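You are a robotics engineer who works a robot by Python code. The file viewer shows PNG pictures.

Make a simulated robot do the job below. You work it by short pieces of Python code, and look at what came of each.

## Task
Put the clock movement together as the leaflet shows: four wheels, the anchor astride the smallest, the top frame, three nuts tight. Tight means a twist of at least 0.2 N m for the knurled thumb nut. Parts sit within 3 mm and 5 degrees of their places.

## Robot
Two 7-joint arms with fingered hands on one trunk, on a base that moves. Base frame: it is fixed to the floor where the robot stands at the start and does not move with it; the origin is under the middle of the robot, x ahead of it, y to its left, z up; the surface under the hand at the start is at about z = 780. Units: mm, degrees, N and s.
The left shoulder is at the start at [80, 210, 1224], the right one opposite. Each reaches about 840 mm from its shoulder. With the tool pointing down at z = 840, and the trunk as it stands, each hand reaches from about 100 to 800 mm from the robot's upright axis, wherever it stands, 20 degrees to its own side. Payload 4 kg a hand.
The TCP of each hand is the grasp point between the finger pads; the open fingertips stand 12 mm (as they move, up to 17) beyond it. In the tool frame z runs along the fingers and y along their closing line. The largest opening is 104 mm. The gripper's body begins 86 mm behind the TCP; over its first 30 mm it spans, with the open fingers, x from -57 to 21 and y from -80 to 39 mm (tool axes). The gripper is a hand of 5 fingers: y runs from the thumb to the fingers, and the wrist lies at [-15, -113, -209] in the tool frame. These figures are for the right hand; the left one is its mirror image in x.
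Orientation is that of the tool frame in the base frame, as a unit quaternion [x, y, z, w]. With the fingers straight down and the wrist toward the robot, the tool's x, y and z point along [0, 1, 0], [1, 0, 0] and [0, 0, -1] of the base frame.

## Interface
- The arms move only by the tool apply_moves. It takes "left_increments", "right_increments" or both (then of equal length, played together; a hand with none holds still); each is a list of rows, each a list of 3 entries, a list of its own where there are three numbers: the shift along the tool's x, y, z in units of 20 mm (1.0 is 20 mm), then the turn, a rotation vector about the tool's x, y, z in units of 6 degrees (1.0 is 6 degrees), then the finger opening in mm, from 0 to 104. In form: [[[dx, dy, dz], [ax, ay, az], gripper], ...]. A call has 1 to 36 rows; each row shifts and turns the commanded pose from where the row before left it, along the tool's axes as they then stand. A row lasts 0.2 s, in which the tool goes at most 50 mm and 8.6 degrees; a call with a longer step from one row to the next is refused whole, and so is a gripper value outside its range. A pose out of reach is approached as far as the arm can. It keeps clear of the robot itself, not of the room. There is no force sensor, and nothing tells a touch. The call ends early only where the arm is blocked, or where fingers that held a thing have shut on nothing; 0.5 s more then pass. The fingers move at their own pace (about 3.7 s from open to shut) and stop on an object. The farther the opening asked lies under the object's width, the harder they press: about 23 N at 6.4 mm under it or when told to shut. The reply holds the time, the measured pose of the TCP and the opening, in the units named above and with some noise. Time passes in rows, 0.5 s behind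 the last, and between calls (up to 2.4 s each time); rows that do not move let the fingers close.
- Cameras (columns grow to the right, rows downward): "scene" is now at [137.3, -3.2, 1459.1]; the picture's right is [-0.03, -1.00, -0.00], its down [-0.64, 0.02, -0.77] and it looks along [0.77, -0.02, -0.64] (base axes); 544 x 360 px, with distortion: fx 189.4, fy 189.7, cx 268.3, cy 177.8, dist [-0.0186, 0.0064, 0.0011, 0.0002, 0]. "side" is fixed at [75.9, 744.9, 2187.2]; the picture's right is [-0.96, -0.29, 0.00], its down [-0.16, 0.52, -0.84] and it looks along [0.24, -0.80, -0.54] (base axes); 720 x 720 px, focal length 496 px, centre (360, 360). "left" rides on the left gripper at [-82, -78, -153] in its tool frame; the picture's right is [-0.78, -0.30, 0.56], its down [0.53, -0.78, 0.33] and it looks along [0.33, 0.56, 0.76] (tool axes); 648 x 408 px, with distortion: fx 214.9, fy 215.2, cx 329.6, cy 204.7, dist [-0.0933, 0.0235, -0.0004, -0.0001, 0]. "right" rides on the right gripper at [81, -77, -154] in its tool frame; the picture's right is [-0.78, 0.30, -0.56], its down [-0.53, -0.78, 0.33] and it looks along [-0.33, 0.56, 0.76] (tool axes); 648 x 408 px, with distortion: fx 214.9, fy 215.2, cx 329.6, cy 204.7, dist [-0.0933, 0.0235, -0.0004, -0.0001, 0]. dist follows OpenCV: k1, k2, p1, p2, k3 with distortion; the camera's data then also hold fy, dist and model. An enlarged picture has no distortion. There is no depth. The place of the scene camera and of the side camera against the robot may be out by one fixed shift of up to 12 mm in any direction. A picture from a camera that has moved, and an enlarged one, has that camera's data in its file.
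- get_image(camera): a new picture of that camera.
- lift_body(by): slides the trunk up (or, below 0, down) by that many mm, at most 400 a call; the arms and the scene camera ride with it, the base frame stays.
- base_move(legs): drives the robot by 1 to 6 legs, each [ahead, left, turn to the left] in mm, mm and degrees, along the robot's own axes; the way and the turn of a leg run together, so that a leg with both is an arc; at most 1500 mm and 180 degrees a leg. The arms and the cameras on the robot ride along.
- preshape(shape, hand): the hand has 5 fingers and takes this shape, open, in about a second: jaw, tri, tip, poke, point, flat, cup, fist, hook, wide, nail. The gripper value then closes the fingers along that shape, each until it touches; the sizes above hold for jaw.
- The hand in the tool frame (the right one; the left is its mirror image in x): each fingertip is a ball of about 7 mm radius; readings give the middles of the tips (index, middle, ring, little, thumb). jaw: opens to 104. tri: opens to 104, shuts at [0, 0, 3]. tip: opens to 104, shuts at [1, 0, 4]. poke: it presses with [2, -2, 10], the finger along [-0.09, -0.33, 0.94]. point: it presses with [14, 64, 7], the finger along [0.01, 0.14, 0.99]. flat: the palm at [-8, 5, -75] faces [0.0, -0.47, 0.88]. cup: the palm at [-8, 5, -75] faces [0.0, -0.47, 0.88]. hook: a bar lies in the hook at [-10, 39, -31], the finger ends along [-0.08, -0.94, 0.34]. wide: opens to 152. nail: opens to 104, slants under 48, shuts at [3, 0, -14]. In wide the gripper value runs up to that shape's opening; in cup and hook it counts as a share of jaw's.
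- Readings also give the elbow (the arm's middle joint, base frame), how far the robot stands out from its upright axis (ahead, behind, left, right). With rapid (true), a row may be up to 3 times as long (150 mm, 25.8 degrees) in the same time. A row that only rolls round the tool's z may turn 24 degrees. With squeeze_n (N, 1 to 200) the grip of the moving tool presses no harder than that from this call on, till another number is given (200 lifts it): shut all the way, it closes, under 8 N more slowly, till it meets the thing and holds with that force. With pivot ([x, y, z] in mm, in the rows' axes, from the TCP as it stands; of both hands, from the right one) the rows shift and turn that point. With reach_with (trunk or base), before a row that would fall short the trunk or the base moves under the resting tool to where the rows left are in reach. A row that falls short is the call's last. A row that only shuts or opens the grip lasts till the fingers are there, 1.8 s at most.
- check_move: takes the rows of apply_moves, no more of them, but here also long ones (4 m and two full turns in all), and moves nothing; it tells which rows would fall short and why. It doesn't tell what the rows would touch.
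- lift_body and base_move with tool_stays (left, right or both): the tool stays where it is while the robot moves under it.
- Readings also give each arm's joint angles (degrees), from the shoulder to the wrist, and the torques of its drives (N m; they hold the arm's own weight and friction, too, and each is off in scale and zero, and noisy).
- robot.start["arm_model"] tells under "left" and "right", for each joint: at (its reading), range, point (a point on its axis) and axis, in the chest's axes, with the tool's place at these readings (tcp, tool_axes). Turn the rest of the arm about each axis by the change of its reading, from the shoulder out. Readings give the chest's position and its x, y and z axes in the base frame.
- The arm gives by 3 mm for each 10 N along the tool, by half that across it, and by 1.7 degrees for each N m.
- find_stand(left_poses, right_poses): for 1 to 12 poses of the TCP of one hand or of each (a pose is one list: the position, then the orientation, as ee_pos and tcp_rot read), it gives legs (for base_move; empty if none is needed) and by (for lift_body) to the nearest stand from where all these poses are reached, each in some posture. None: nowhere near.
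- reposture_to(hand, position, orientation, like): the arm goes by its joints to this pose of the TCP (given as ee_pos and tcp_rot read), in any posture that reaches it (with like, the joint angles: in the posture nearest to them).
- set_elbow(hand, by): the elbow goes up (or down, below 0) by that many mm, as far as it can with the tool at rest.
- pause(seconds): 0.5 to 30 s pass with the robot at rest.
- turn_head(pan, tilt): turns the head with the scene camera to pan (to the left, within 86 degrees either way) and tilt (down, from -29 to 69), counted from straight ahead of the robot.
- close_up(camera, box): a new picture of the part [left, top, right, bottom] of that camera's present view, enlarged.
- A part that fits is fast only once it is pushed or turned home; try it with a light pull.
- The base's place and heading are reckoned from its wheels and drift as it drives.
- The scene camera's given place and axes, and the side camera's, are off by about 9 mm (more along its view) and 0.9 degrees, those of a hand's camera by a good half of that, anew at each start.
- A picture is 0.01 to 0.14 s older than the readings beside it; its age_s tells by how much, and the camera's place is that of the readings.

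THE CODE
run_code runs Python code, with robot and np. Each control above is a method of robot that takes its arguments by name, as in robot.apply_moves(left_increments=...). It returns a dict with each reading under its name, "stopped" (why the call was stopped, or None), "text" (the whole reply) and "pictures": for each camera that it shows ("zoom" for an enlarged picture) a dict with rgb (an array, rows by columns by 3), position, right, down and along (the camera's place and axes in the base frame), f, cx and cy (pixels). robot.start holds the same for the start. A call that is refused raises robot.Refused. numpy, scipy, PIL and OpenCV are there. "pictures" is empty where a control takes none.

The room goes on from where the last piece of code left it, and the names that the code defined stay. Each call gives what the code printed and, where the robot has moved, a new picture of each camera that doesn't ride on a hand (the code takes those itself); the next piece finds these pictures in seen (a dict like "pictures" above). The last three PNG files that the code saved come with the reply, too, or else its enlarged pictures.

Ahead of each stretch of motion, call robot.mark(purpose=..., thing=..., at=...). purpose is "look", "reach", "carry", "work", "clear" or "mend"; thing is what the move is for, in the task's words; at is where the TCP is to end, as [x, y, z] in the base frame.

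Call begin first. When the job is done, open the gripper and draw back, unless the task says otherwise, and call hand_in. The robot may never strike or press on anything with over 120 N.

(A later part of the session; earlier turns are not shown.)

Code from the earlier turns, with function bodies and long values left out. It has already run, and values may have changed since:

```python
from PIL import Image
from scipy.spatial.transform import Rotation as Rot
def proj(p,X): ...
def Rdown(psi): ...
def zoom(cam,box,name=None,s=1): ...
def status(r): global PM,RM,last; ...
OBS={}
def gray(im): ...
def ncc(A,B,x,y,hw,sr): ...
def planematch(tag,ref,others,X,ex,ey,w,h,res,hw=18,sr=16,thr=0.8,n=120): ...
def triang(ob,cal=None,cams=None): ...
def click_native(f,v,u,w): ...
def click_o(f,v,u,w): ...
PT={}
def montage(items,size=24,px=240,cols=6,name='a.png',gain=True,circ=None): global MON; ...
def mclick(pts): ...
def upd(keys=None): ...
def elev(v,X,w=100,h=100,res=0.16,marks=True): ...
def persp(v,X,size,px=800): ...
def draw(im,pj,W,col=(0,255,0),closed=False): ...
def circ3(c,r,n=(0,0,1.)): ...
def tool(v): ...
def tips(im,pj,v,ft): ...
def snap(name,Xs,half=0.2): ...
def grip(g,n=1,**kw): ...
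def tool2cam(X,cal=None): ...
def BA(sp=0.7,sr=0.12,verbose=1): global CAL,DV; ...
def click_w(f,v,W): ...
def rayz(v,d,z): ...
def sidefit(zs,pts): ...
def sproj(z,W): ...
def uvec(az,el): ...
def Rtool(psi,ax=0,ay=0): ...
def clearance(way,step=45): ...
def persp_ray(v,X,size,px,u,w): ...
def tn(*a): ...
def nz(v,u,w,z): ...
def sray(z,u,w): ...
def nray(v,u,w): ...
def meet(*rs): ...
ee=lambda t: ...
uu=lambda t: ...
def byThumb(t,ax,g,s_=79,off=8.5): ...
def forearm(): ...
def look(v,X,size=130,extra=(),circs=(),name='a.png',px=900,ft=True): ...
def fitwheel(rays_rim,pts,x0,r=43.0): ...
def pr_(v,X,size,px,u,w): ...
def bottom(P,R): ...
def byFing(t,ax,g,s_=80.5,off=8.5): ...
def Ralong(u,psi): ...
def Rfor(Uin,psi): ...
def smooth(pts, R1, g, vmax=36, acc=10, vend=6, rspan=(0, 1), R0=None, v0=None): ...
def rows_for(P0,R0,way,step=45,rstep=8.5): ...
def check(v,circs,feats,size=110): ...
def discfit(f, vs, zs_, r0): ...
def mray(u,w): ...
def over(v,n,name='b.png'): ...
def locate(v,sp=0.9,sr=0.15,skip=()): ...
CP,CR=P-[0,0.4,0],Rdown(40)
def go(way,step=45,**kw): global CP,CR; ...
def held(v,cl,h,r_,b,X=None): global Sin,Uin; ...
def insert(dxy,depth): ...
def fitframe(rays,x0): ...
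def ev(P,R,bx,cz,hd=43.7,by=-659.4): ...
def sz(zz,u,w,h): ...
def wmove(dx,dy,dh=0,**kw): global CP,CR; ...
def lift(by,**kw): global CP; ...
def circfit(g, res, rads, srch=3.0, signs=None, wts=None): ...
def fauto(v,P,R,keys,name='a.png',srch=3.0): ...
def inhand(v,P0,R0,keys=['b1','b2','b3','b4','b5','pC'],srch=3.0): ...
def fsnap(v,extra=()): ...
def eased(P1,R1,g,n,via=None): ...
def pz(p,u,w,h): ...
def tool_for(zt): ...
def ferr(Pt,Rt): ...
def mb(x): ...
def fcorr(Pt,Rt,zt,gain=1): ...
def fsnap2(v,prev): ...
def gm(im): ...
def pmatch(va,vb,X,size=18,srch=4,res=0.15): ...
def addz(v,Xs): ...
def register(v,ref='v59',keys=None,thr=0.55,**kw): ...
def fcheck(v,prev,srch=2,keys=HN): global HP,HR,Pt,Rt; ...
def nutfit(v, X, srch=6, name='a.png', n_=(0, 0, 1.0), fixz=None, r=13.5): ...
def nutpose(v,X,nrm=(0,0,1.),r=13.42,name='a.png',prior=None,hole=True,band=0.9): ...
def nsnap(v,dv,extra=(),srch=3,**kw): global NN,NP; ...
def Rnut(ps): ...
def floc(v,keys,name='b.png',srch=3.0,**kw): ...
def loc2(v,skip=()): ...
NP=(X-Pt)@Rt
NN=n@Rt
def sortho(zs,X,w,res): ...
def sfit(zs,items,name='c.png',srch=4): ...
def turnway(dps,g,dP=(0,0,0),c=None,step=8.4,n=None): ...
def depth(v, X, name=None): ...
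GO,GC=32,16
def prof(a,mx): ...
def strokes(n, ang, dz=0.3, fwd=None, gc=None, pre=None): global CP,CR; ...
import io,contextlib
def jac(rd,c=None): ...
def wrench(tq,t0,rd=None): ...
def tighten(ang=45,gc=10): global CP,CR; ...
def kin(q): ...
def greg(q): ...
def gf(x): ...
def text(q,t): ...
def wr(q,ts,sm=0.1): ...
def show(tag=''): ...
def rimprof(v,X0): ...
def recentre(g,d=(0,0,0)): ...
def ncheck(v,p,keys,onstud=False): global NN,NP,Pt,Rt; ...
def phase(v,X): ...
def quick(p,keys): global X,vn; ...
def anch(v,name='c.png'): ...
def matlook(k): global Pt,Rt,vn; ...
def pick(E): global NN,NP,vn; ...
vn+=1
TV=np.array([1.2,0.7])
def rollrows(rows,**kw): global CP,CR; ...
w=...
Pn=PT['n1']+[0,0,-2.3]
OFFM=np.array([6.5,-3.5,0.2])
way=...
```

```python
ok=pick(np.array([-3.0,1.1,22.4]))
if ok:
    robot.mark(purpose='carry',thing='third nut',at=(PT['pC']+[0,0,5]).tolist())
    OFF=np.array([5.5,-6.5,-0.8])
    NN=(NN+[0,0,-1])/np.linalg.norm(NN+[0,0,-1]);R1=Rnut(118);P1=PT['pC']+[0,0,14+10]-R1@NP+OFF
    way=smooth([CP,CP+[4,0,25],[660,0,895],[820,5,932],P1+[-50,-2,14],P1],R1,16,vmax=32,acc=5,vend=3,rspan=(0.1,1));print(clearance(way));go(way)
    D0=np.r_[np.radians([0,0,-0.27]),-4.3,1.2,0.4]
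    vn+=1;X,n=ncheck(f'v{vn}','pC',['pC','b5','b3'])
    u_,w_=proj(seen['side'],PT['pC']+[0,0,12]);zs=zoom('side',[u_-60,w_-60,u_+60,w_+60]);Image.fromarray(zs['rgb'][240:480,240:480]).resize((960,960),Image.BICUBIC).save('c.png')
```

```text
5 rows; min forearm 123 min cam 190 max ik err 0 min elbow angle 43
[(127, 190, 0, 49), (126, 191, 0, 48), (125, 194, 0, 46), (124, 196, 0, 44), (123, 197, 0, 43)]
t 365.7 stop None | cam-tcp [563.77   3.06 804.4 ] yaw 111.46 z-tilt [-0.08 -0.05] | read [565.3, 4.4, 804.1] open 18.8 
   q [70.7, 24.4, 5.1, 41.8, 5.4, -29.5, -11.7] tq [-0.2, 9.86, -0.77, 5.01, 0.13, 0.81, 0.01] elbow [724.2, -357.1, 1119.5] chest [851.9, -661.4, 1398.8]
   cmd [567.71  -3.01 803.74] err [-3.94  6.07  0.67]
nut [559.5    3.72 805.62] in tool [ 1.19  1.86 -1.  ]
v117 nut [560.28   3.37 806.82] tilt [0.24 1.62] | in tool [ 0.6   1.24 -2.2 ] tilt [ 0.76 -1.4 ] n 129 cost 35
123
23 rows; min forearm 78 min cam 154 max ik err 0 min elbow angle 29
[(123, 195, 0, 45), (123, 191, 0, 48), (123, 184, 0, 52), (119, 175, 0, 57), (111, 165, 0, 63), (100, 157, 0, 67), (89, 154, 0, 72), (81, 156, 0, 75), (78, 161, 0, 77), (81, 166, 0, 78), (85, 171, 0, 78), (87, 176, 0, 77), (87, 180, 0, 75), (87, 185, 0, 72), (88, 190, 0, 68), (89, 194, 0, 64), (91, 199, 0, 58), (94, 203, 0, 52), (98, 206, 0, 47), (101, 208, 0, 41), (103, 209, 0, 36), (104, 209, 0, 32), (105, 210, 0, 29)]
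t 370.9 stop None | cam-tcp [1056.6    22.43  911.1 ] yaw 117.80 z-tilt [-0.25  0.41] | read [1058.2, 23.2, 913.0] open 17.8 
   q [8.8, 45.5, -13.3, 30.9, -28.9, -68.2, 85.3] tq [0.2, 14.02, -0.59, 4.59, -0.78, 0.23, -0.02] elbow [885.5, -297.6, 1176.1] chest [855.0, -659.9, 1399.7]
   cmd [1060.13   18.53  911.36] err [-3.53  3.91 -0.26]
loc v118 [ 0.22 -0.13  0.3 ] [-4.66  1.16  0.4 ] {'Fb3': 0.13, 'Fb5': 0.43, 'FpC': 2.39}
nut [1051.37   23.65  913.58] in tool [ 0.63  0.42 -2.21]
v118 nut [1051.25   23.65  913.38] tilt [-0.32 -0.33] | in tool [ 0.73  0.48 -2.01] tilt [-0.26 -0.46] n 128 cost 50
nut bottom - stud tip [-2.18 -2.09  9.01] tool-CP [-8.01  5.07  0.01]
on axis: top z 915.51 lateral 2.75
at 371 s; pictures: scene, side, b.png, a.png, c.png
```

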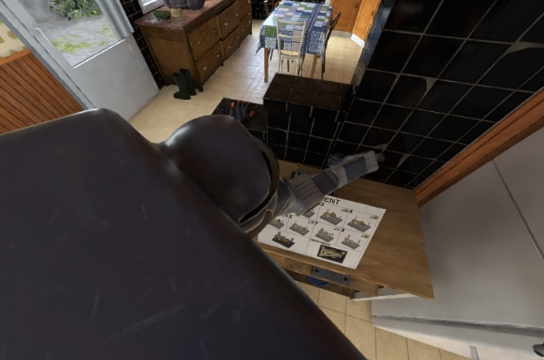

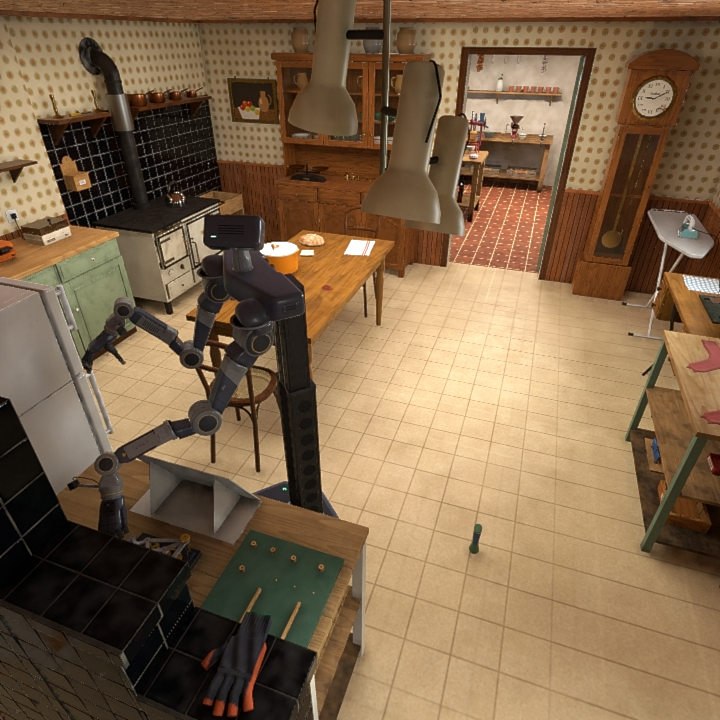

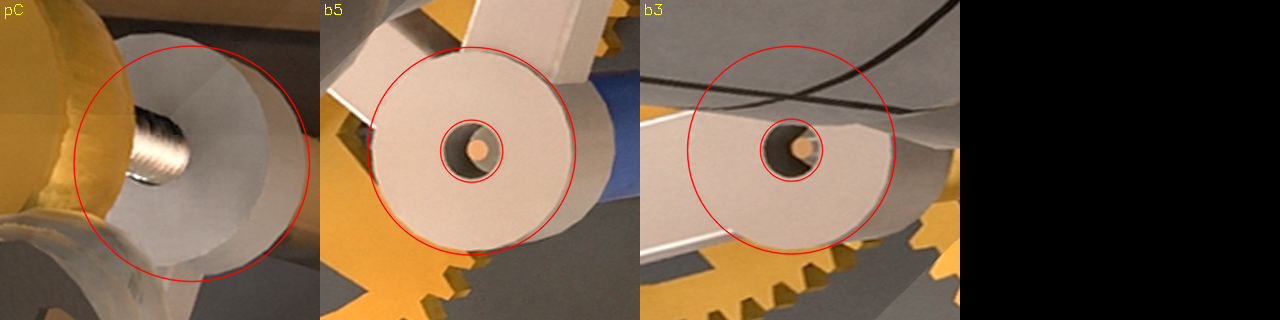

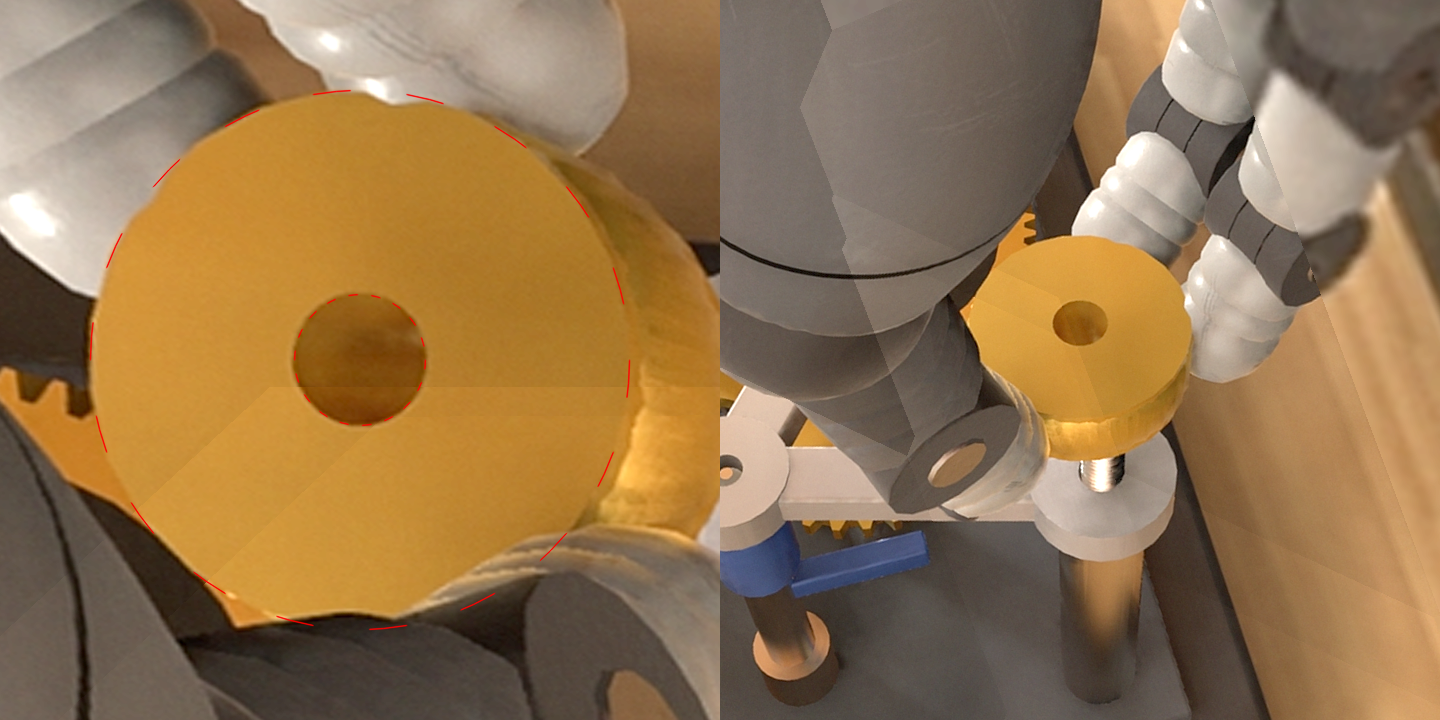

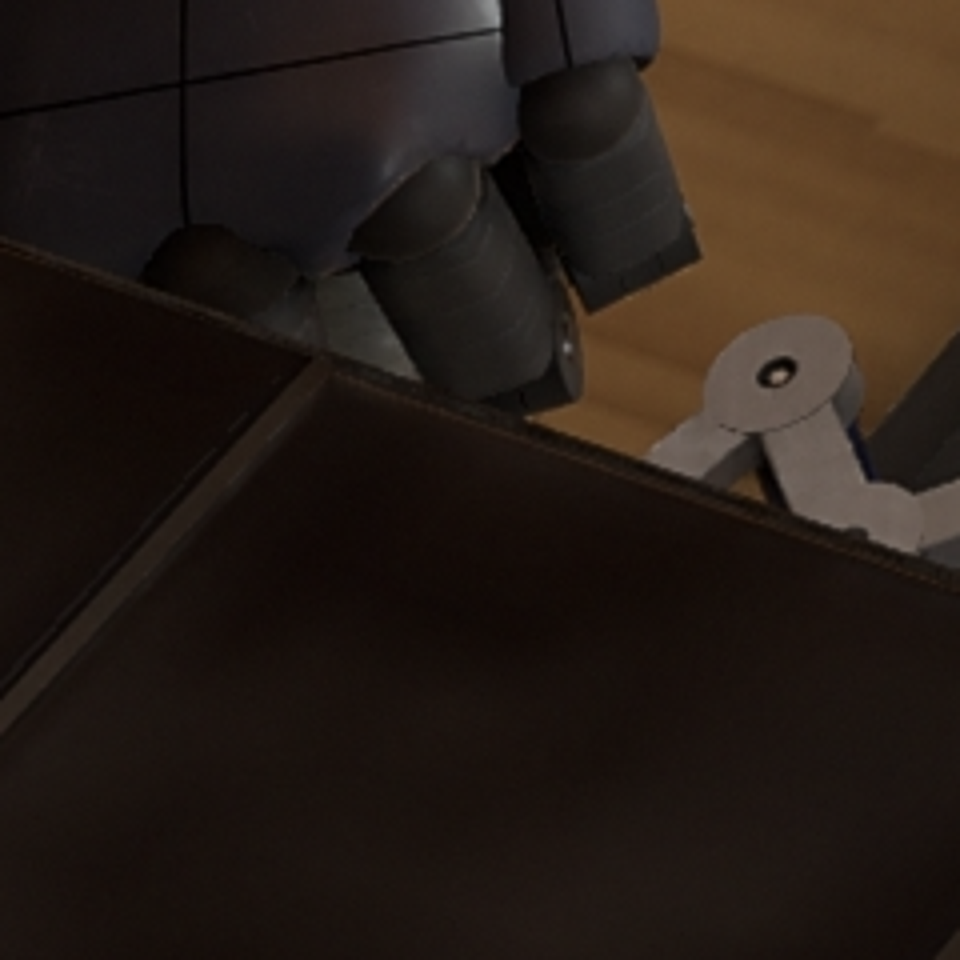

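```python
v=f'v{vn}';OBS['FpC'].pop(v);loc2(v);Pt,Rt=floc(v,['pC','b5','b3'],srch=0.5)
X=Pt+Rt@NP;n=Rt@NN;print(X,X-14*n-PT['pC'],np.degrees(n[:2]),Pt-CP)
```

```text
loc v118 [-0.03 -0.02 -0.22] [-3.74  0.57  0.29] {'Fb3': 0.03, 'Fb5': 0.03}
loc v118 [ 0.  -0.  -0.2] [-4.28  0.45 -0.45] {'Fb3': 0.04, 'Fb5': 0.13, 'FpC': 0.09}
[1051.58   23.35  912.65] [-1.89 -2.45  8.28] [-0.2  -0.12] [-7.69  4.75 -0.72]
at 371 s; pictures: b.png
```

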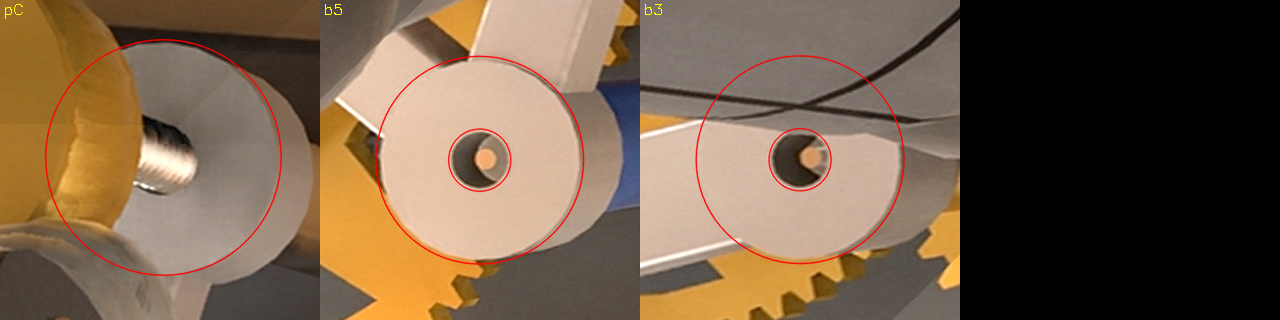

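```python
P0=CP+[1.7,2.45,0]
go([(CP+[1,1.4,-1.5],CR,16),(P0-[0,0,4],CR,16),(P0-[0,0,6.5],CR,16),(P0-[0,0,8.5],CR,16),(P0-[0,0,10.5],CR,16),(P0-[0,0,12.3],CR,16)]);w=show()
D0=np.r_[np.radians([0,0,-0.25]),-4.2,0.6,0.1]
vn+=1;X,n=ncheck(f'v{vn}','pC',['b5','b3'])
if X[2]<902 and w[2]>-2.5:
    go(eased(CP-[0,0,X[2]-895.2+1.4],CR,16,4));show();d=quick('pC',['b5'])
```

```text
t 372.6 stop None | cam-tcp [1059.79   26.46  900.79] yaw 117.82 z-tilt [-0.13  0.25] | read [1059.9, 27.4, 900.5] open 17.8 
   q [8.3, 47.5, -13.4, 25.3, -29.1, -65.1, 87.1] tq [-0.14, 13.6, -0.82, 4.71, -0.82, 0.12, 0.0] elbow [891.9, -289.8, 1186.1] chest [855.0, -659.8, 1399.7]
   cmd [1061.83   20.98  899.06] err [-2.04  5.48  1.73]
 psi 118 F tool [-0.13  0.39 -0.02] M [-0.05 -0.03 -0.01] 0.067 Mz(pure) -0.00 0.041 tips [-9.2 14.9] [ 9.2 17.8] [  0.3 -17.6] ext [ 0.03  0.16  0.2   0.1  -0.05  0.05 -0.01]
loc v119 [-0.01 -0.02 -0.25] [-5.07  0.17 -0.34] {'Fb3': 0.05, 'Fb5': 0.06}
nut [1054.1    26.91  902.41] in tool [ 0.8   0.24 -2.01]
v119 nut [1053.92   26.95  902.11] tilt [1.   0.13] | in tool [ 0.94  0.35 -1.7 ] tilt [0.96 0.09] n 131 cost 44
nut bottom - stud tip [ 0.16  1.09 -2.26] tool-CP [-6.91  6.1   1.34]
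on axis: top z 902.05 lateral 1.20
at 373 s; pictures: scene, side, b.png, a.png
```

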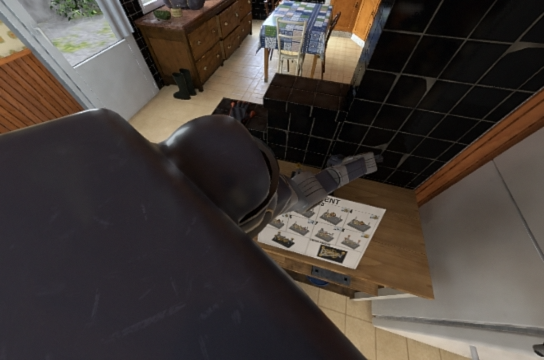

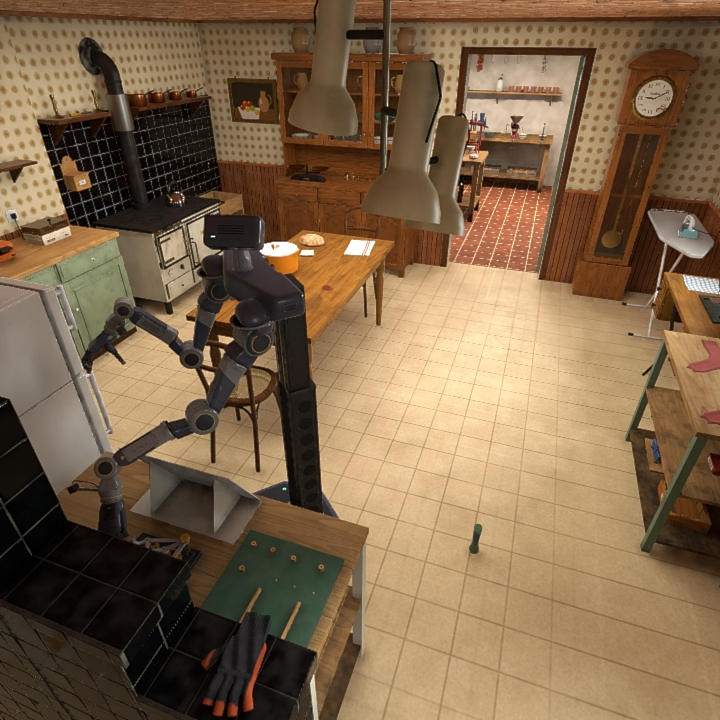

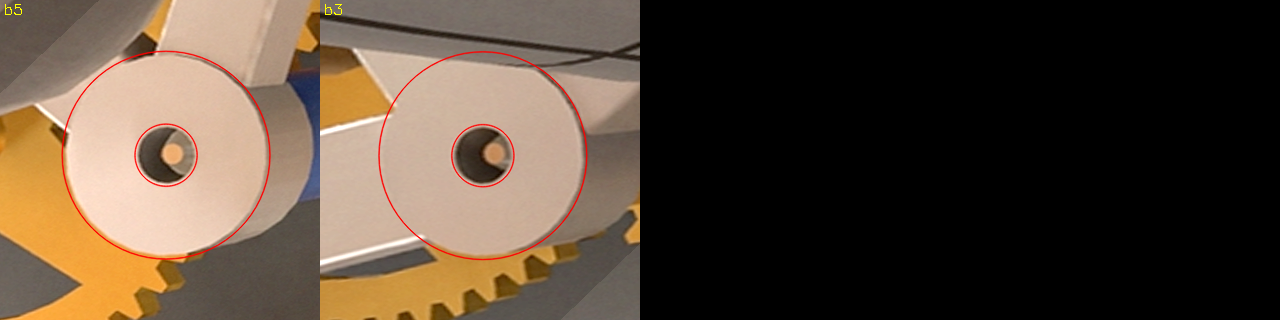

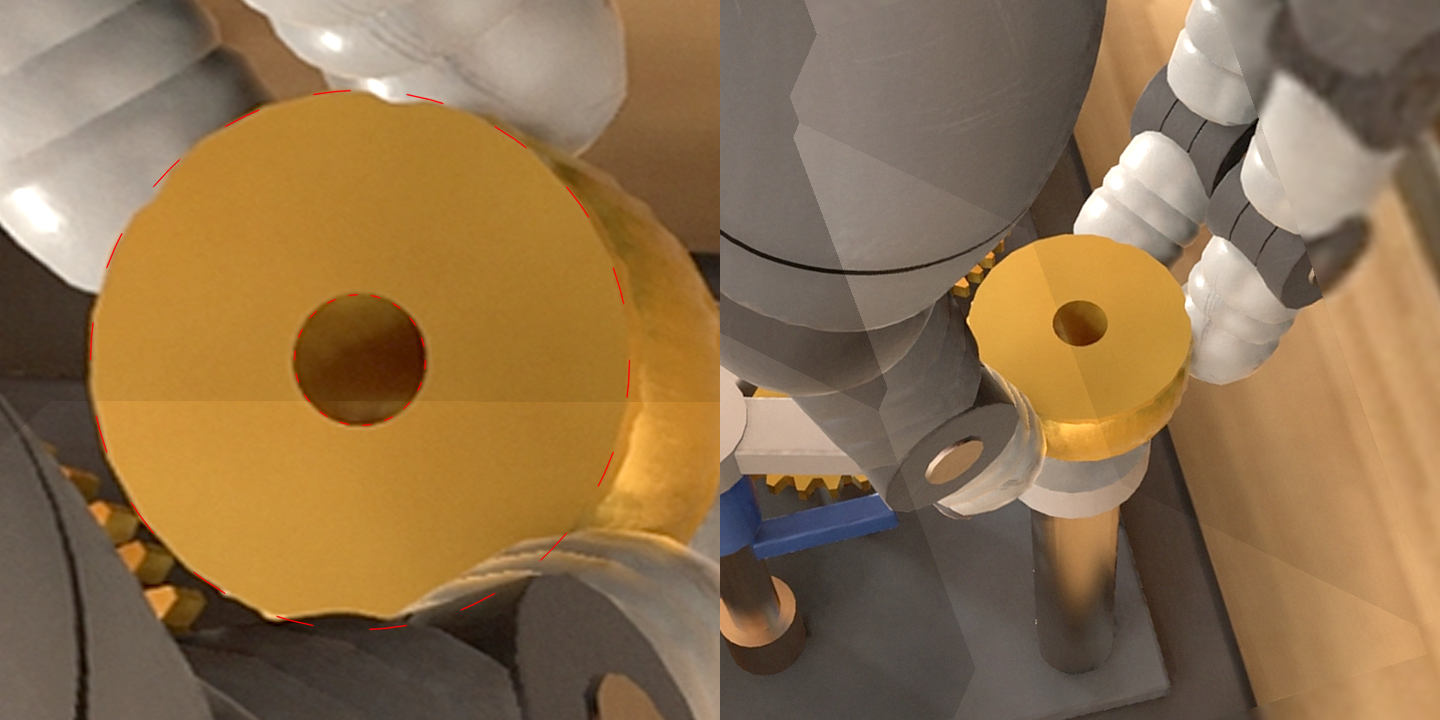

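```python
P0=CP+[-0.2,-0.9,0]
go([(P0-[0,0,d],CR,16) for d in (0.7,2.5,5,7.2,8.3)]);w=show();d=quick('pC',['b5']);print(Pt-CP)
if 4.5<d<5.05 and np.linalg.norm(w[:3])<7:
    robot.mark(purpose='work',thing='third nut',at=(PT['pC']+[0,0,2]).tolist())
    CA=(CP.copy(),CR.copy(),NP.copy())
    way=turnway(-104,16,[0,0,-0.8],c=CP+CR@(NP+[0.3,0,0]));print(clearance(way));go(way);show()
    d=quick('pC',['b5','b4','b3','b2']);print(Pt-CP)
```

```text
t 373.9 stop None | cam-tcp [1059.36   23.87  892.02] yaw 117.82 z-tilt [-0.18  0.32] | read [1058.9, 25.2, 892.7] open 19.1 
   q [8.0, 48.1, -13.6, 22.6, -29.4, -63.4, 88.5] tq [-0.57, 13.14, -0.81, 4.03, -0.52, 0.25, 0.04] elbow [895.0, -287.8, 1183.8] chest [854.7, -660.3, 1399.8]
   cmd [1061.63   20.08  890.76] err [-2.27  3.79  1.27]
 psi 118 F tool [-1.08  0.05  2.32] M [-0.03 -0.    0.03] 0.067 Mz(pure) 0.03 0.041 tips [-9.2 14.9] [ 9.2 17.8] [  0.3 -17.6] ext [-0.4  -0.34  0.25 -0.57  0.24  0.19  0.03]
   v120 depth 4.73 phase 6.0 (0.029) nut [1053.49   26.22  895.13] in tool [ 1.01  0.5  -2.6 ] DV -0.28 [-4.81  1.74  0.42] open 19.1 forearm 105 t 373.9
[-7.01  6.18  1.77]
14 rows; min forearm 74 min cam 119 max ik err 0 min elbow angle 24
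[(93, 202, 0, 27), (86, 187, 0, 33), (81, 173, 0, 38), (77, 160, 0, 42), (75, 148, 0, 44), (74, 138, 0, 46), (74, 130, 0, 47), (76, 124, 0, 46), (78, 120, 0, 45), (82, 119, 0, 42), (87, 119, 0, 39), (95, 122, 0, 34), (106, 127, 0, 27), (114, 130, 0, 24)]
t 377.2 stop None | cam-tcp [1057.94   22.42  892.23] yaw 13.55 z-tilt [ 0.67 -0.37] | read [1057.8, 24.2, 892.2] open 18.5 
   q [29.9, 48.9, -17.3, 21.4, 52.5, -52.0, -72.5] tq [-0.23, 13.0, -0.04, 4.01, 0.56, 0.52, -0.1] elbow [821.1, -250.2, 1187.2] chest [853.0, -660.4, 1400.3]
   cmd [1060.08   18.47  889.96] err [-2.14  3.94  2.27]
 psi 14 F tool [1.35 1.14 3.27] M [-0.02 -0.04 -0.06] 0.071 Mz(pure) -0.05 0.044 tips [-9.2 14.9] [ 8.7 15.7] [ -1.4 -18.7] ext [-0.06 -0.62 -0.08 -0.86 -0.21  0.26 -0.11]
   v121 depth 4.43 phase -5.1 (0.040) nut [1053.98   26.39  894.56] in tool [ 0.48  0.46 -2.45] DV -0.32 [-4.74  3.48 -0.24] open 18.5 forearm 125 t 377.2
[-6.42  7.34  2.15]
at 377 s; pictures: scene, side, b.png, a.png, c.png
```

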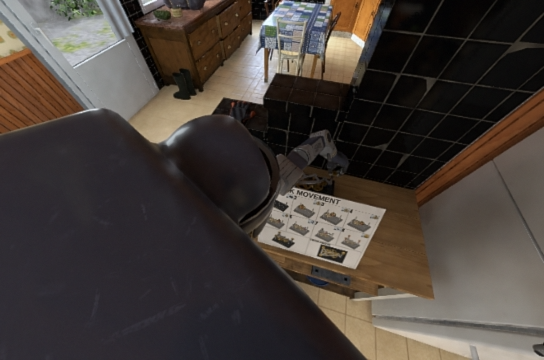

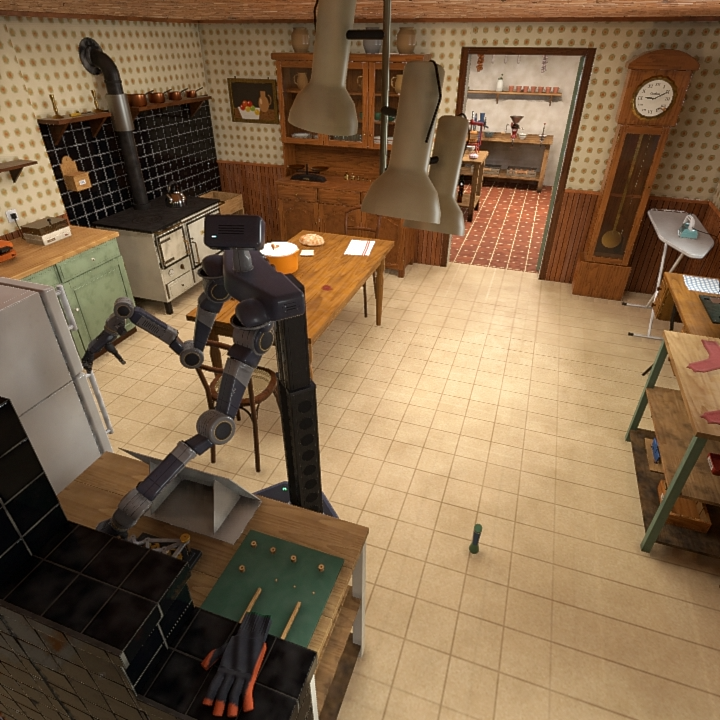

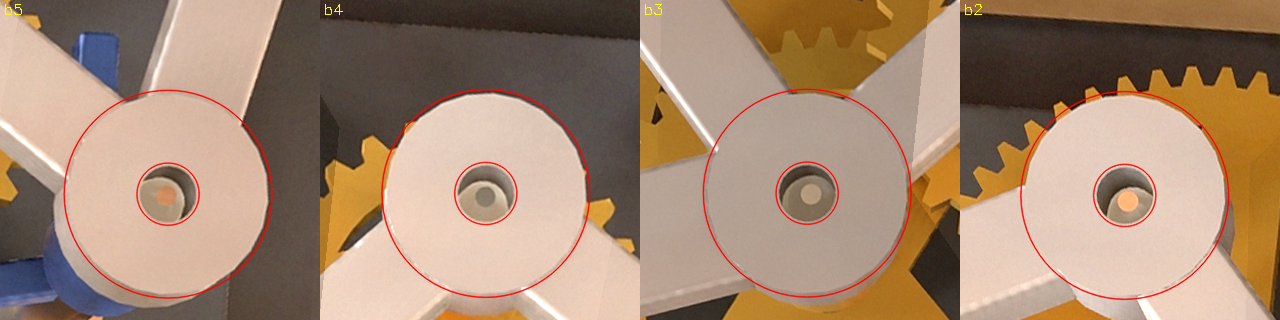

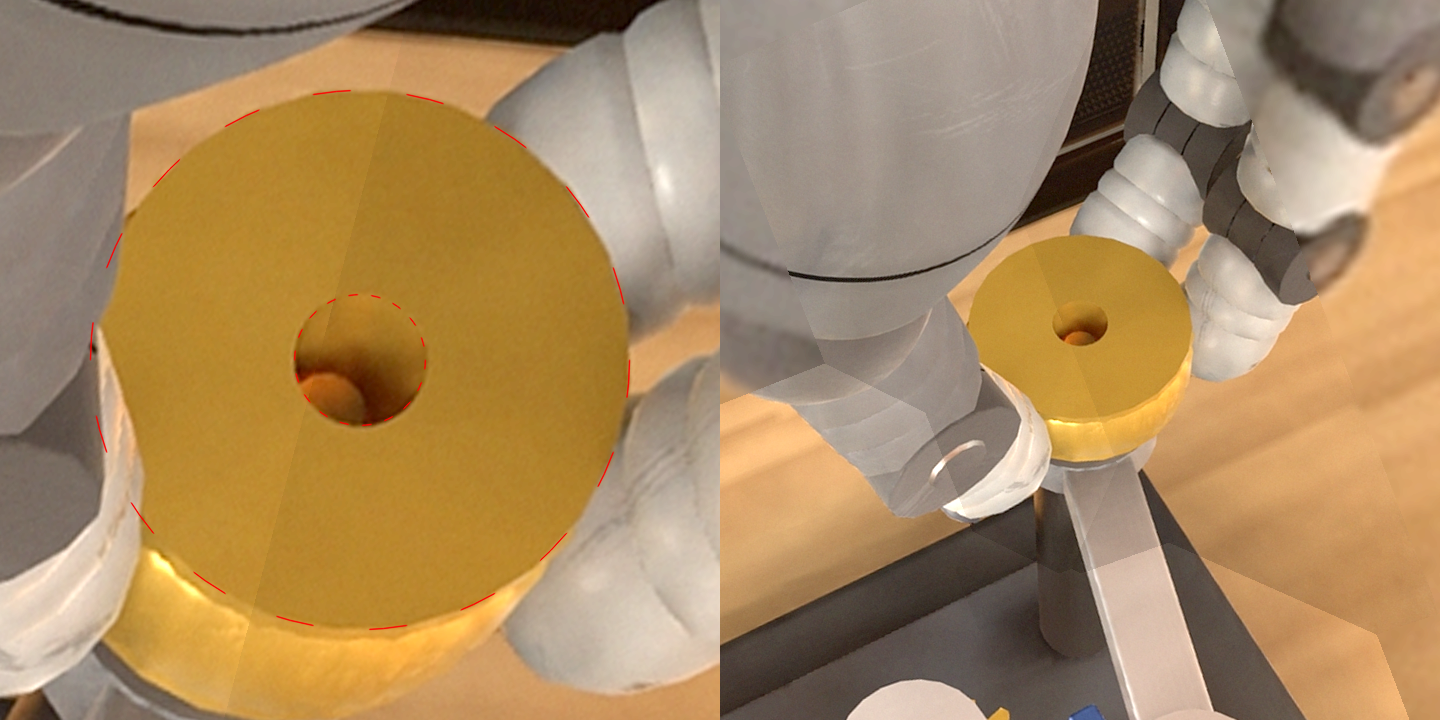

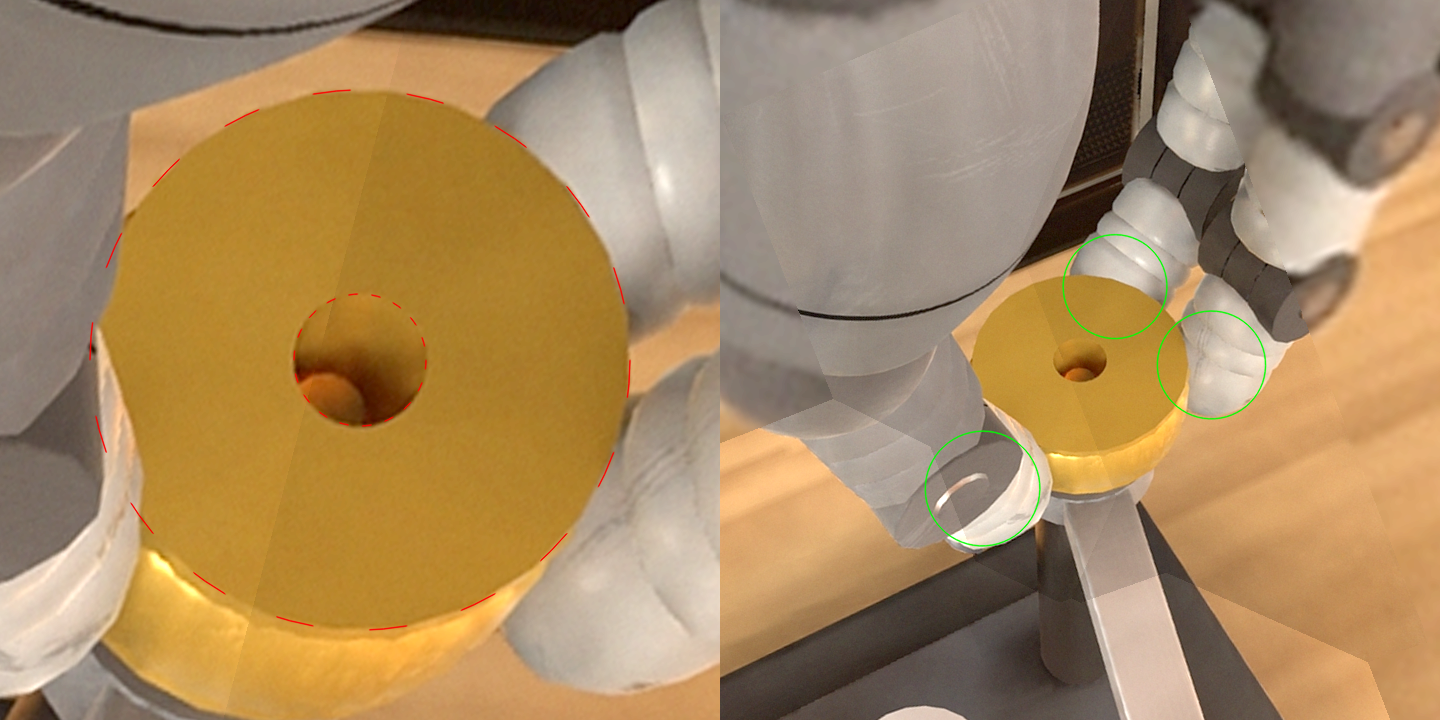

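```python
TV=np.array([1.5,0.7]);D0=np.r_[np.radians([0,0,-0.28]),-4.5,2.5,0.1]
for i in range(9):
    with contextlib.redirect_stdout(io.StringIO()):
        r=strokes(1,106,fwd=110,dz=0.3,pre=(CR@[-0.5,-0.4,0]+[0,0,892.3-CP[2]],Rdown(14))) if i==0 else strokes(1,110,dz=0.3)
    w=show();d=quick('pC',['b5','b4','b3','b2'])
    if r['stopped'] or last['left_fingertips'][4][0]<-3.2 or np.linalg.norm(w[:3])>7 or abs(NP[2]+1.7)>1.5: print('halt',r['stopped']);break
print(CP)
```

```text
psi 10 F tool [-0.96  0.78 -1.44] M [0.01 0.02 0.03] 0.069 Mz(pure) 0.02 0.043 tips [-9.4 15.9] [ 8.5 17.5] [  0.3 -16.9] ext [-0.58  0.21  0.08  0.7   0.34 -0.13  0.07]
   v122 depth 4.22 phase 5.9 (0.043) nut [1054.03   26.45  894.09] in tool [ 0.68  1.19 -2.29] DV -0.34 [-4.61  1.55  0.47] open 20.9 forearm 132 t 384.5
 psi 10 F tool [0.08 2.72 0.08] M [-0.02 -0.04 -0.07] 0.069 Mz(pure) -0.05 0.043 tips [-8.1 15.9] [ 8.6 17.7] [ -1.1 -16.1] ext [-1.16  1.14  0.26  0.38  0.49  0.11 -0.02]
   v123 depth 3.98 phase 3.7 (0.040) nut [1054.05   26.45  893.85] in tool [ 0.5   1.54 -2.09] DV -0.33 [-3.73  2.7   0.54] open 21.1 forearm 132 t 391.3
 psi 10 F tool [-0.31 -0.45 -2.45] M [0.02 0.04 0.04] 0.069 Mz(pure) 0.02 0.043 tips [-8.6 15.6] [ 8.5 16.3] [  0.  -17.2] ext [ 0.2   1.    0.04  0.85  0.18 -0.03  0.05]
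   v124 depth 3.62 phase -1.0 (0.038) nut [1054.12   26.6   893.23] in tool [ 0.44  0.95 -1.96] DV -0.32 [-4.53  2.16 -0.18] open 20.4 forearm 134 t 398.9
 psi 10 F tool [-1.14  0.55 -0.82] M [-0.02 -0.03 -0.07] 0.069 Mz(pure) -0.06 0.043 tips [-8.1 15.4] [ 8.6 16.6] [  0.  -17.2] ext [-0.87  0.3   0.22  0.04  0.21 -0.28  0.  ]
   v125 depth 3.38 phase -3.9 (0.043) nut [1054.06   26.47  893.07] in tool [ 0.74  0.89 -1.02] DV -0.3 [-4.67  2.74 -0.65] open 20.6 forearm 134 t 405.8
 psi 10 F tool [-0.24 -0.18 -1.27] M [0.02 0.07 0.03] 0.069 Mz(pure) 0.01 0.043 tips [-8.6 15. ] [ 8.7 17. ] [  0.  -17.2] ext [-0.1   0.31  0.07  0.55  0.01 -0.02  0.03]
   v126 depth 4.28 phase -7.2 (0.038) nut [1053.98   26.47  892.9 ] in tool [ 0.9   0.75 -1.05] DV -0.38 [-5.43  2.2  -0.53] open 19.8 forearm 134 t 412.5
 psi 10 F tool [-0.51  1.25  1.98] M [-0.02 -0.02 -0.09] 0.068 Mz(pure) -0.07 0.043 tips [-8.2 15.3] [ 8.9 16.7] [  0.1 -17.3] ext [-0.87 -0.54 -0.11 -0.6   0.04 -0.13 -0.05]
   v127 depth 2.87 phase 6.5 (0.046) nut [1054.05   26.44  892.66] in tool [ 0.73  1.21 -1.3 ] DV -0.38 [-4.2   2.43 -0.24] open 20.4 forearm 135 t 419.8
 psi 10 F tool [0.55 0.96 0.28] M [-0.    0.01  0.02] 0.068 Mz(pure) 0.02 0.043 tips [-9.2 15. ] [ 9.1 17.2] [  1.3 -17.3] ext [-0.3   0.45  0.15  0.17  0.06  0.18  0.  ]
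   v128 depth 2.39 phase 1.6 (0.031) nut [1054.     26.51  892.27] in tool [ 1.17  1.07 -1.11] DV -0.34 [-5.08  2.19 -0.28] open 21.1 forearm 134 t 426.9
 psi 10 F tool [-0.97  0.99  0.77] M [-0.    0.03 -0.03] 0.069 Mz(pure) -0.04 0.043 tips [-9.1 16.5] [ 7.7 17.9] [ -0.5 -16.7] ext [-0.96 -0.4  -0.04 -0.14  0.08 -0.2   0.01]
   v129 depth 2.15 phase -2.5 (0.040) nut [1054.1    26.53  891.95] in tool [ 1.16  1.6  -1.01] DV -0.36 [-4.9   2.77  0.47] open 21.8 forearm 135 t 433.6
 psi 10 F tool [-1.83  0.41  1.33] M [-0.01  0.02 -0.04] 0.069 Mz(pure) -0.03 0.043 tips [-9.2 14.7] [ 8.9 16.4] [  0.1 -16.8] ext [-1.06 -0.98 -0.18 -0.69 -0.01 -0.45  0.03]
   v130 depth 1.91 phase -5.5 (0.044) nut [1053.97   26.41  891.81] in tool [ 0.98  1.24 -1.45] DV -0.35 [-4.41  2.94 -0.19] open 19.9 forearm 135 t 440.5
[1059.7    17.92  889.6 ]
at 441 s; pictures: scene, side, b.png, a.png, c.png
```

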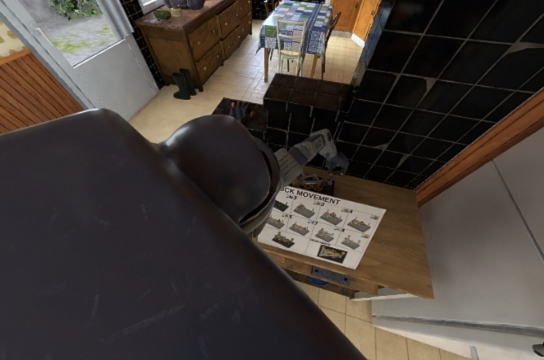

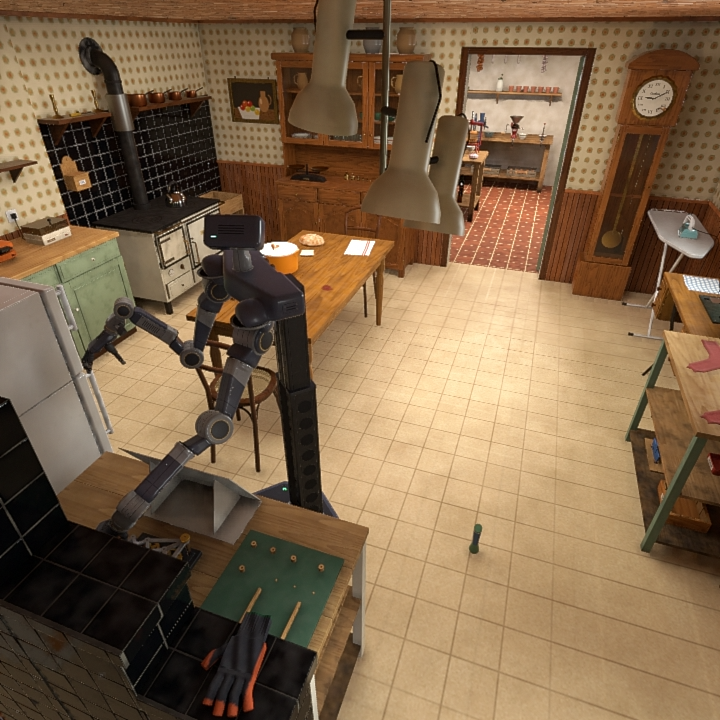

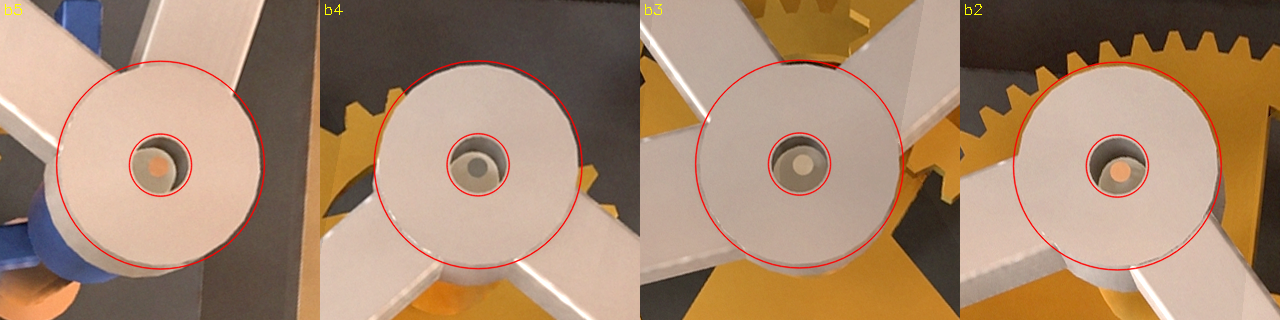

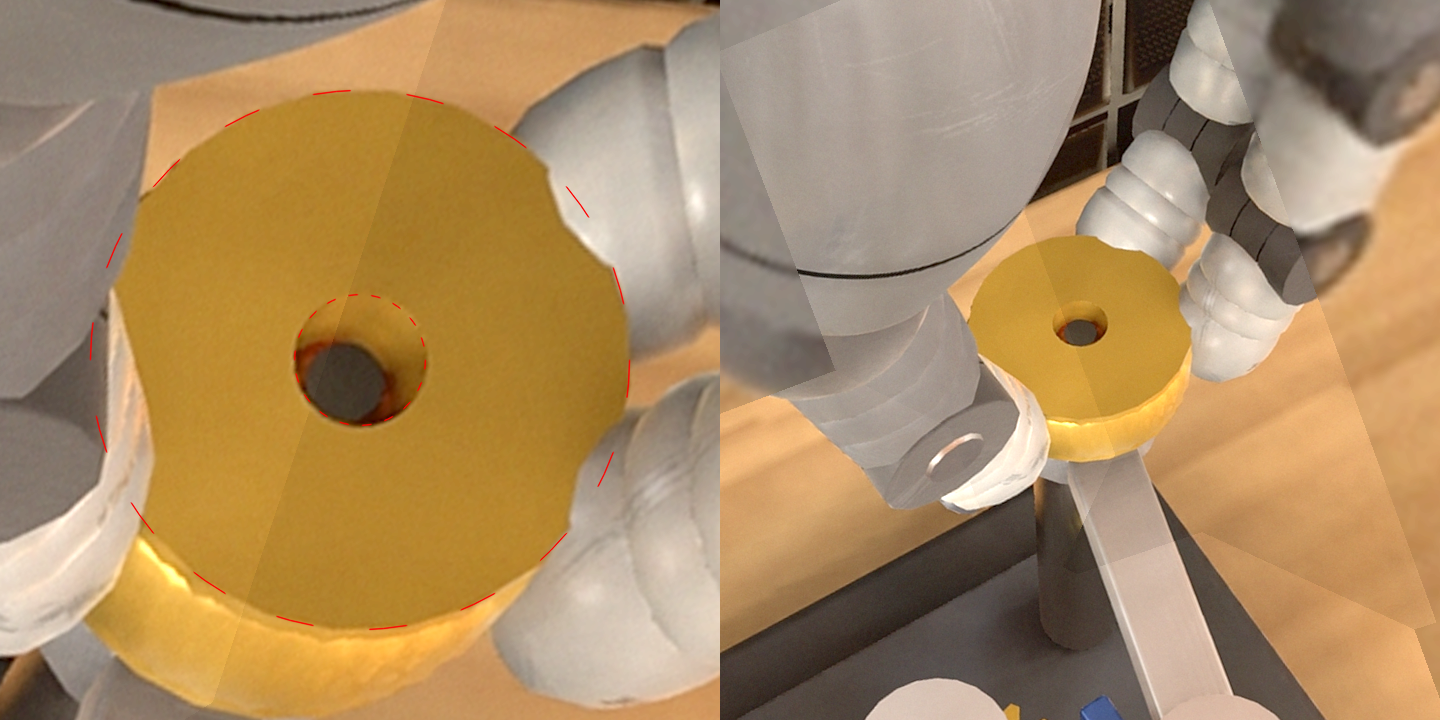

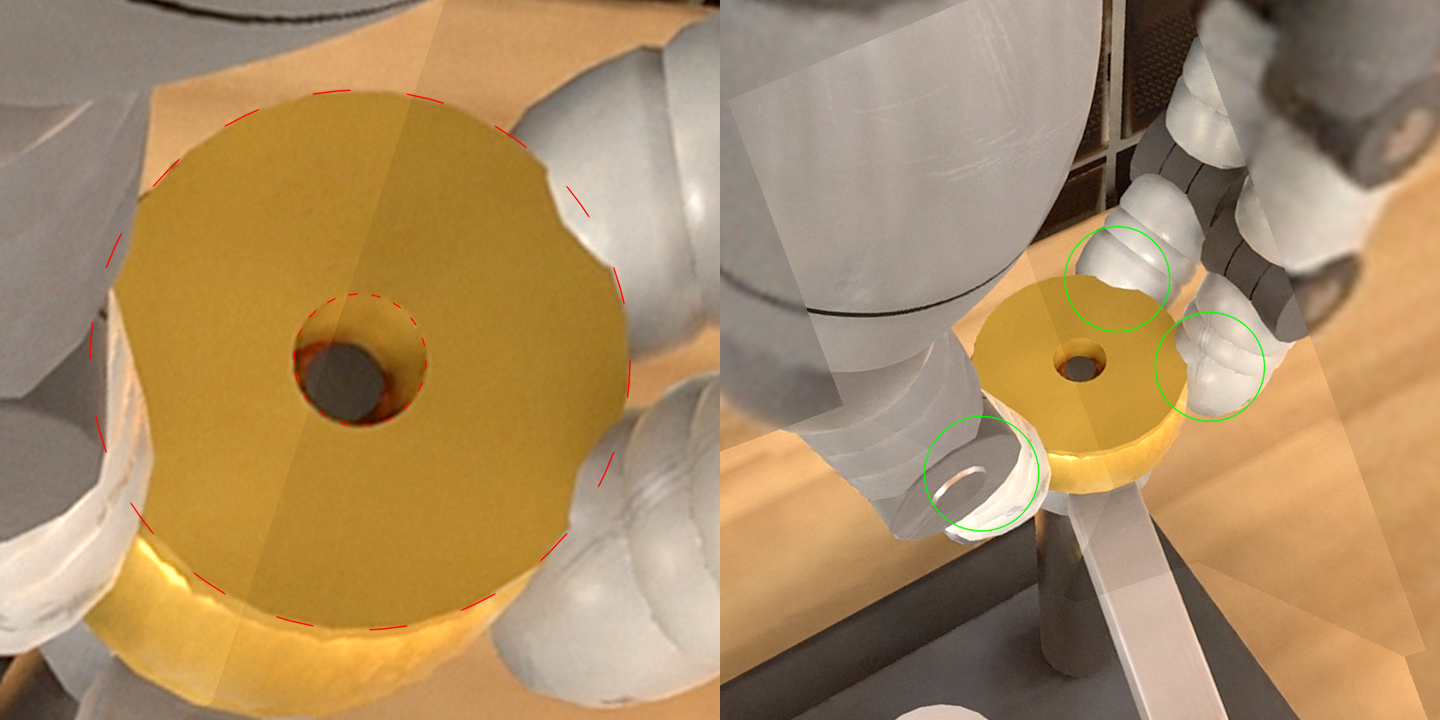

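```python
rollrows([[[0,0,0],[0,0,0],GO]]+[[[0,0,0],[0,0,float(-a/6)],GO] for a in prof(110,15)]+[[[0,0,0.4/20],[0,0,0],GO-4],[[0,0,0],[0,0,0],0]]+[[[0,float(-1.2*a/62/20),0],[0,0,float(a/6)],0] for a in prof(62,8.4)],squeeze_n=60)
w=show();quick('pC',['b5','b3'])
for i in range(4):
    if w[5]<-0.33 or np.linalg.norm(w[:2])>8 or last['left_opening']<14: break
    dy=-0.5 if (w[:3]@CR)[1]>-3 else 0
    rollrows([[[0,dy/20,0],[0,0,1.],0]]*2);w=show();quick('pC',['b5','b3'])
```

```text
psi 58 F tool [-3.06  1.26 -1.04] M [-0.08 -0.09 -0.19] 0.071 Mz(pure) -0.12 0.045 tips [-9.7 17.2] [ 9.2 16.9] [ -2.4 -14.9] ext [-1.61  1.39 -0.43  1.09  0.7   0.49  0.03]
   v131 depth 1.67 phase -0.8 (0.044) nut [1053.48   26.74  891.37] in tool [ 0.    2.5  -1.28] DV -0.22 [-5.01  1.44 -0.59] open 22.1 forearm 85 t 446.7
 psi 46 F tool [-2.52  2.78  0.59] M [-0.06 -0.08 -0.16] 0.074 Mz(pure) -0.10 0.046 tips [-9.7 17.2] [10.1 17.2] [ -2.4 -14.9] ext [-1.6   0.76 -0.42  0.65  0.66  0.35  0.03]
   v132 depth 1.76 phase 6.9 (0.045) nut [1053.6    26.82  891.18] in tool [ 0.5   2.71 -1.14] DV -0.22 [-5.3   2.71 -0.24] open 21.2 forearm 89 t 447.4
 psi 34 F tool [-2.67  0.12 -2.63] M [-0.04 -0.09 -0.23] 0.074 Mz(pure) -0.18 0.046 tips [-9.7 17.2] [ 9.3 18. ] [ -2.4 -14.9] ext [-1.5   0.37 -0.15  1.07  0.69 -0.19 -0.03]
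   v133 depth 1.79 phase -4.3 (0.047) nut [1053.68   26.49  891.79] in tool [ 0.21  2.86 -1.32] DV -0.24 [-4.65  2.65 -0.75] open 21.2 forearm 99 t 448.2
 psi 22 F tool [-3.62 -0.3  -1.38] M [-0.04 -0.06 -0.3 ] 0.072 Mz(pure) -0.26 0.045 tips [-7.5 16.4] [ 9.3 18. ] [ -2.  -13.8] ext [-1.96 -0.78 -0.31  0.15  0.5  -0.84 -0.08]
   v134 depth 1.70 phase 1.7 (0.042) nut [1053.71   26.57  891.55] in tool [ 0.17  2.91 -1.44] DV -0.25 [-4.61  2.51  0.  ] open 21.3 forearm 112 t 449.0
 psi 10 F tool [ 0.66 -4.32 -1.14] M [ 0.03  0.09 -0.08] 0.069 Mz(pure) -0.10 0.043 tips [-9.4 14. ] [ 9.1 20.5] [  0.5 -14. ] ext [ 1.9  -0.18 -0.38 -0.43 -0.8  -0.13 -0.14]
   v135 depth 1.70 phase -2.4 (0.033) nut [1053.81   26.53  891.55] in tool [ 4.03  3.34 -1.79] DV -0.25 [-5.15  1.71  0.81] open 21.2 forearm 130 t 450.4
at 450 s; pictures: scene, side, b.png, a.png, c.png
```

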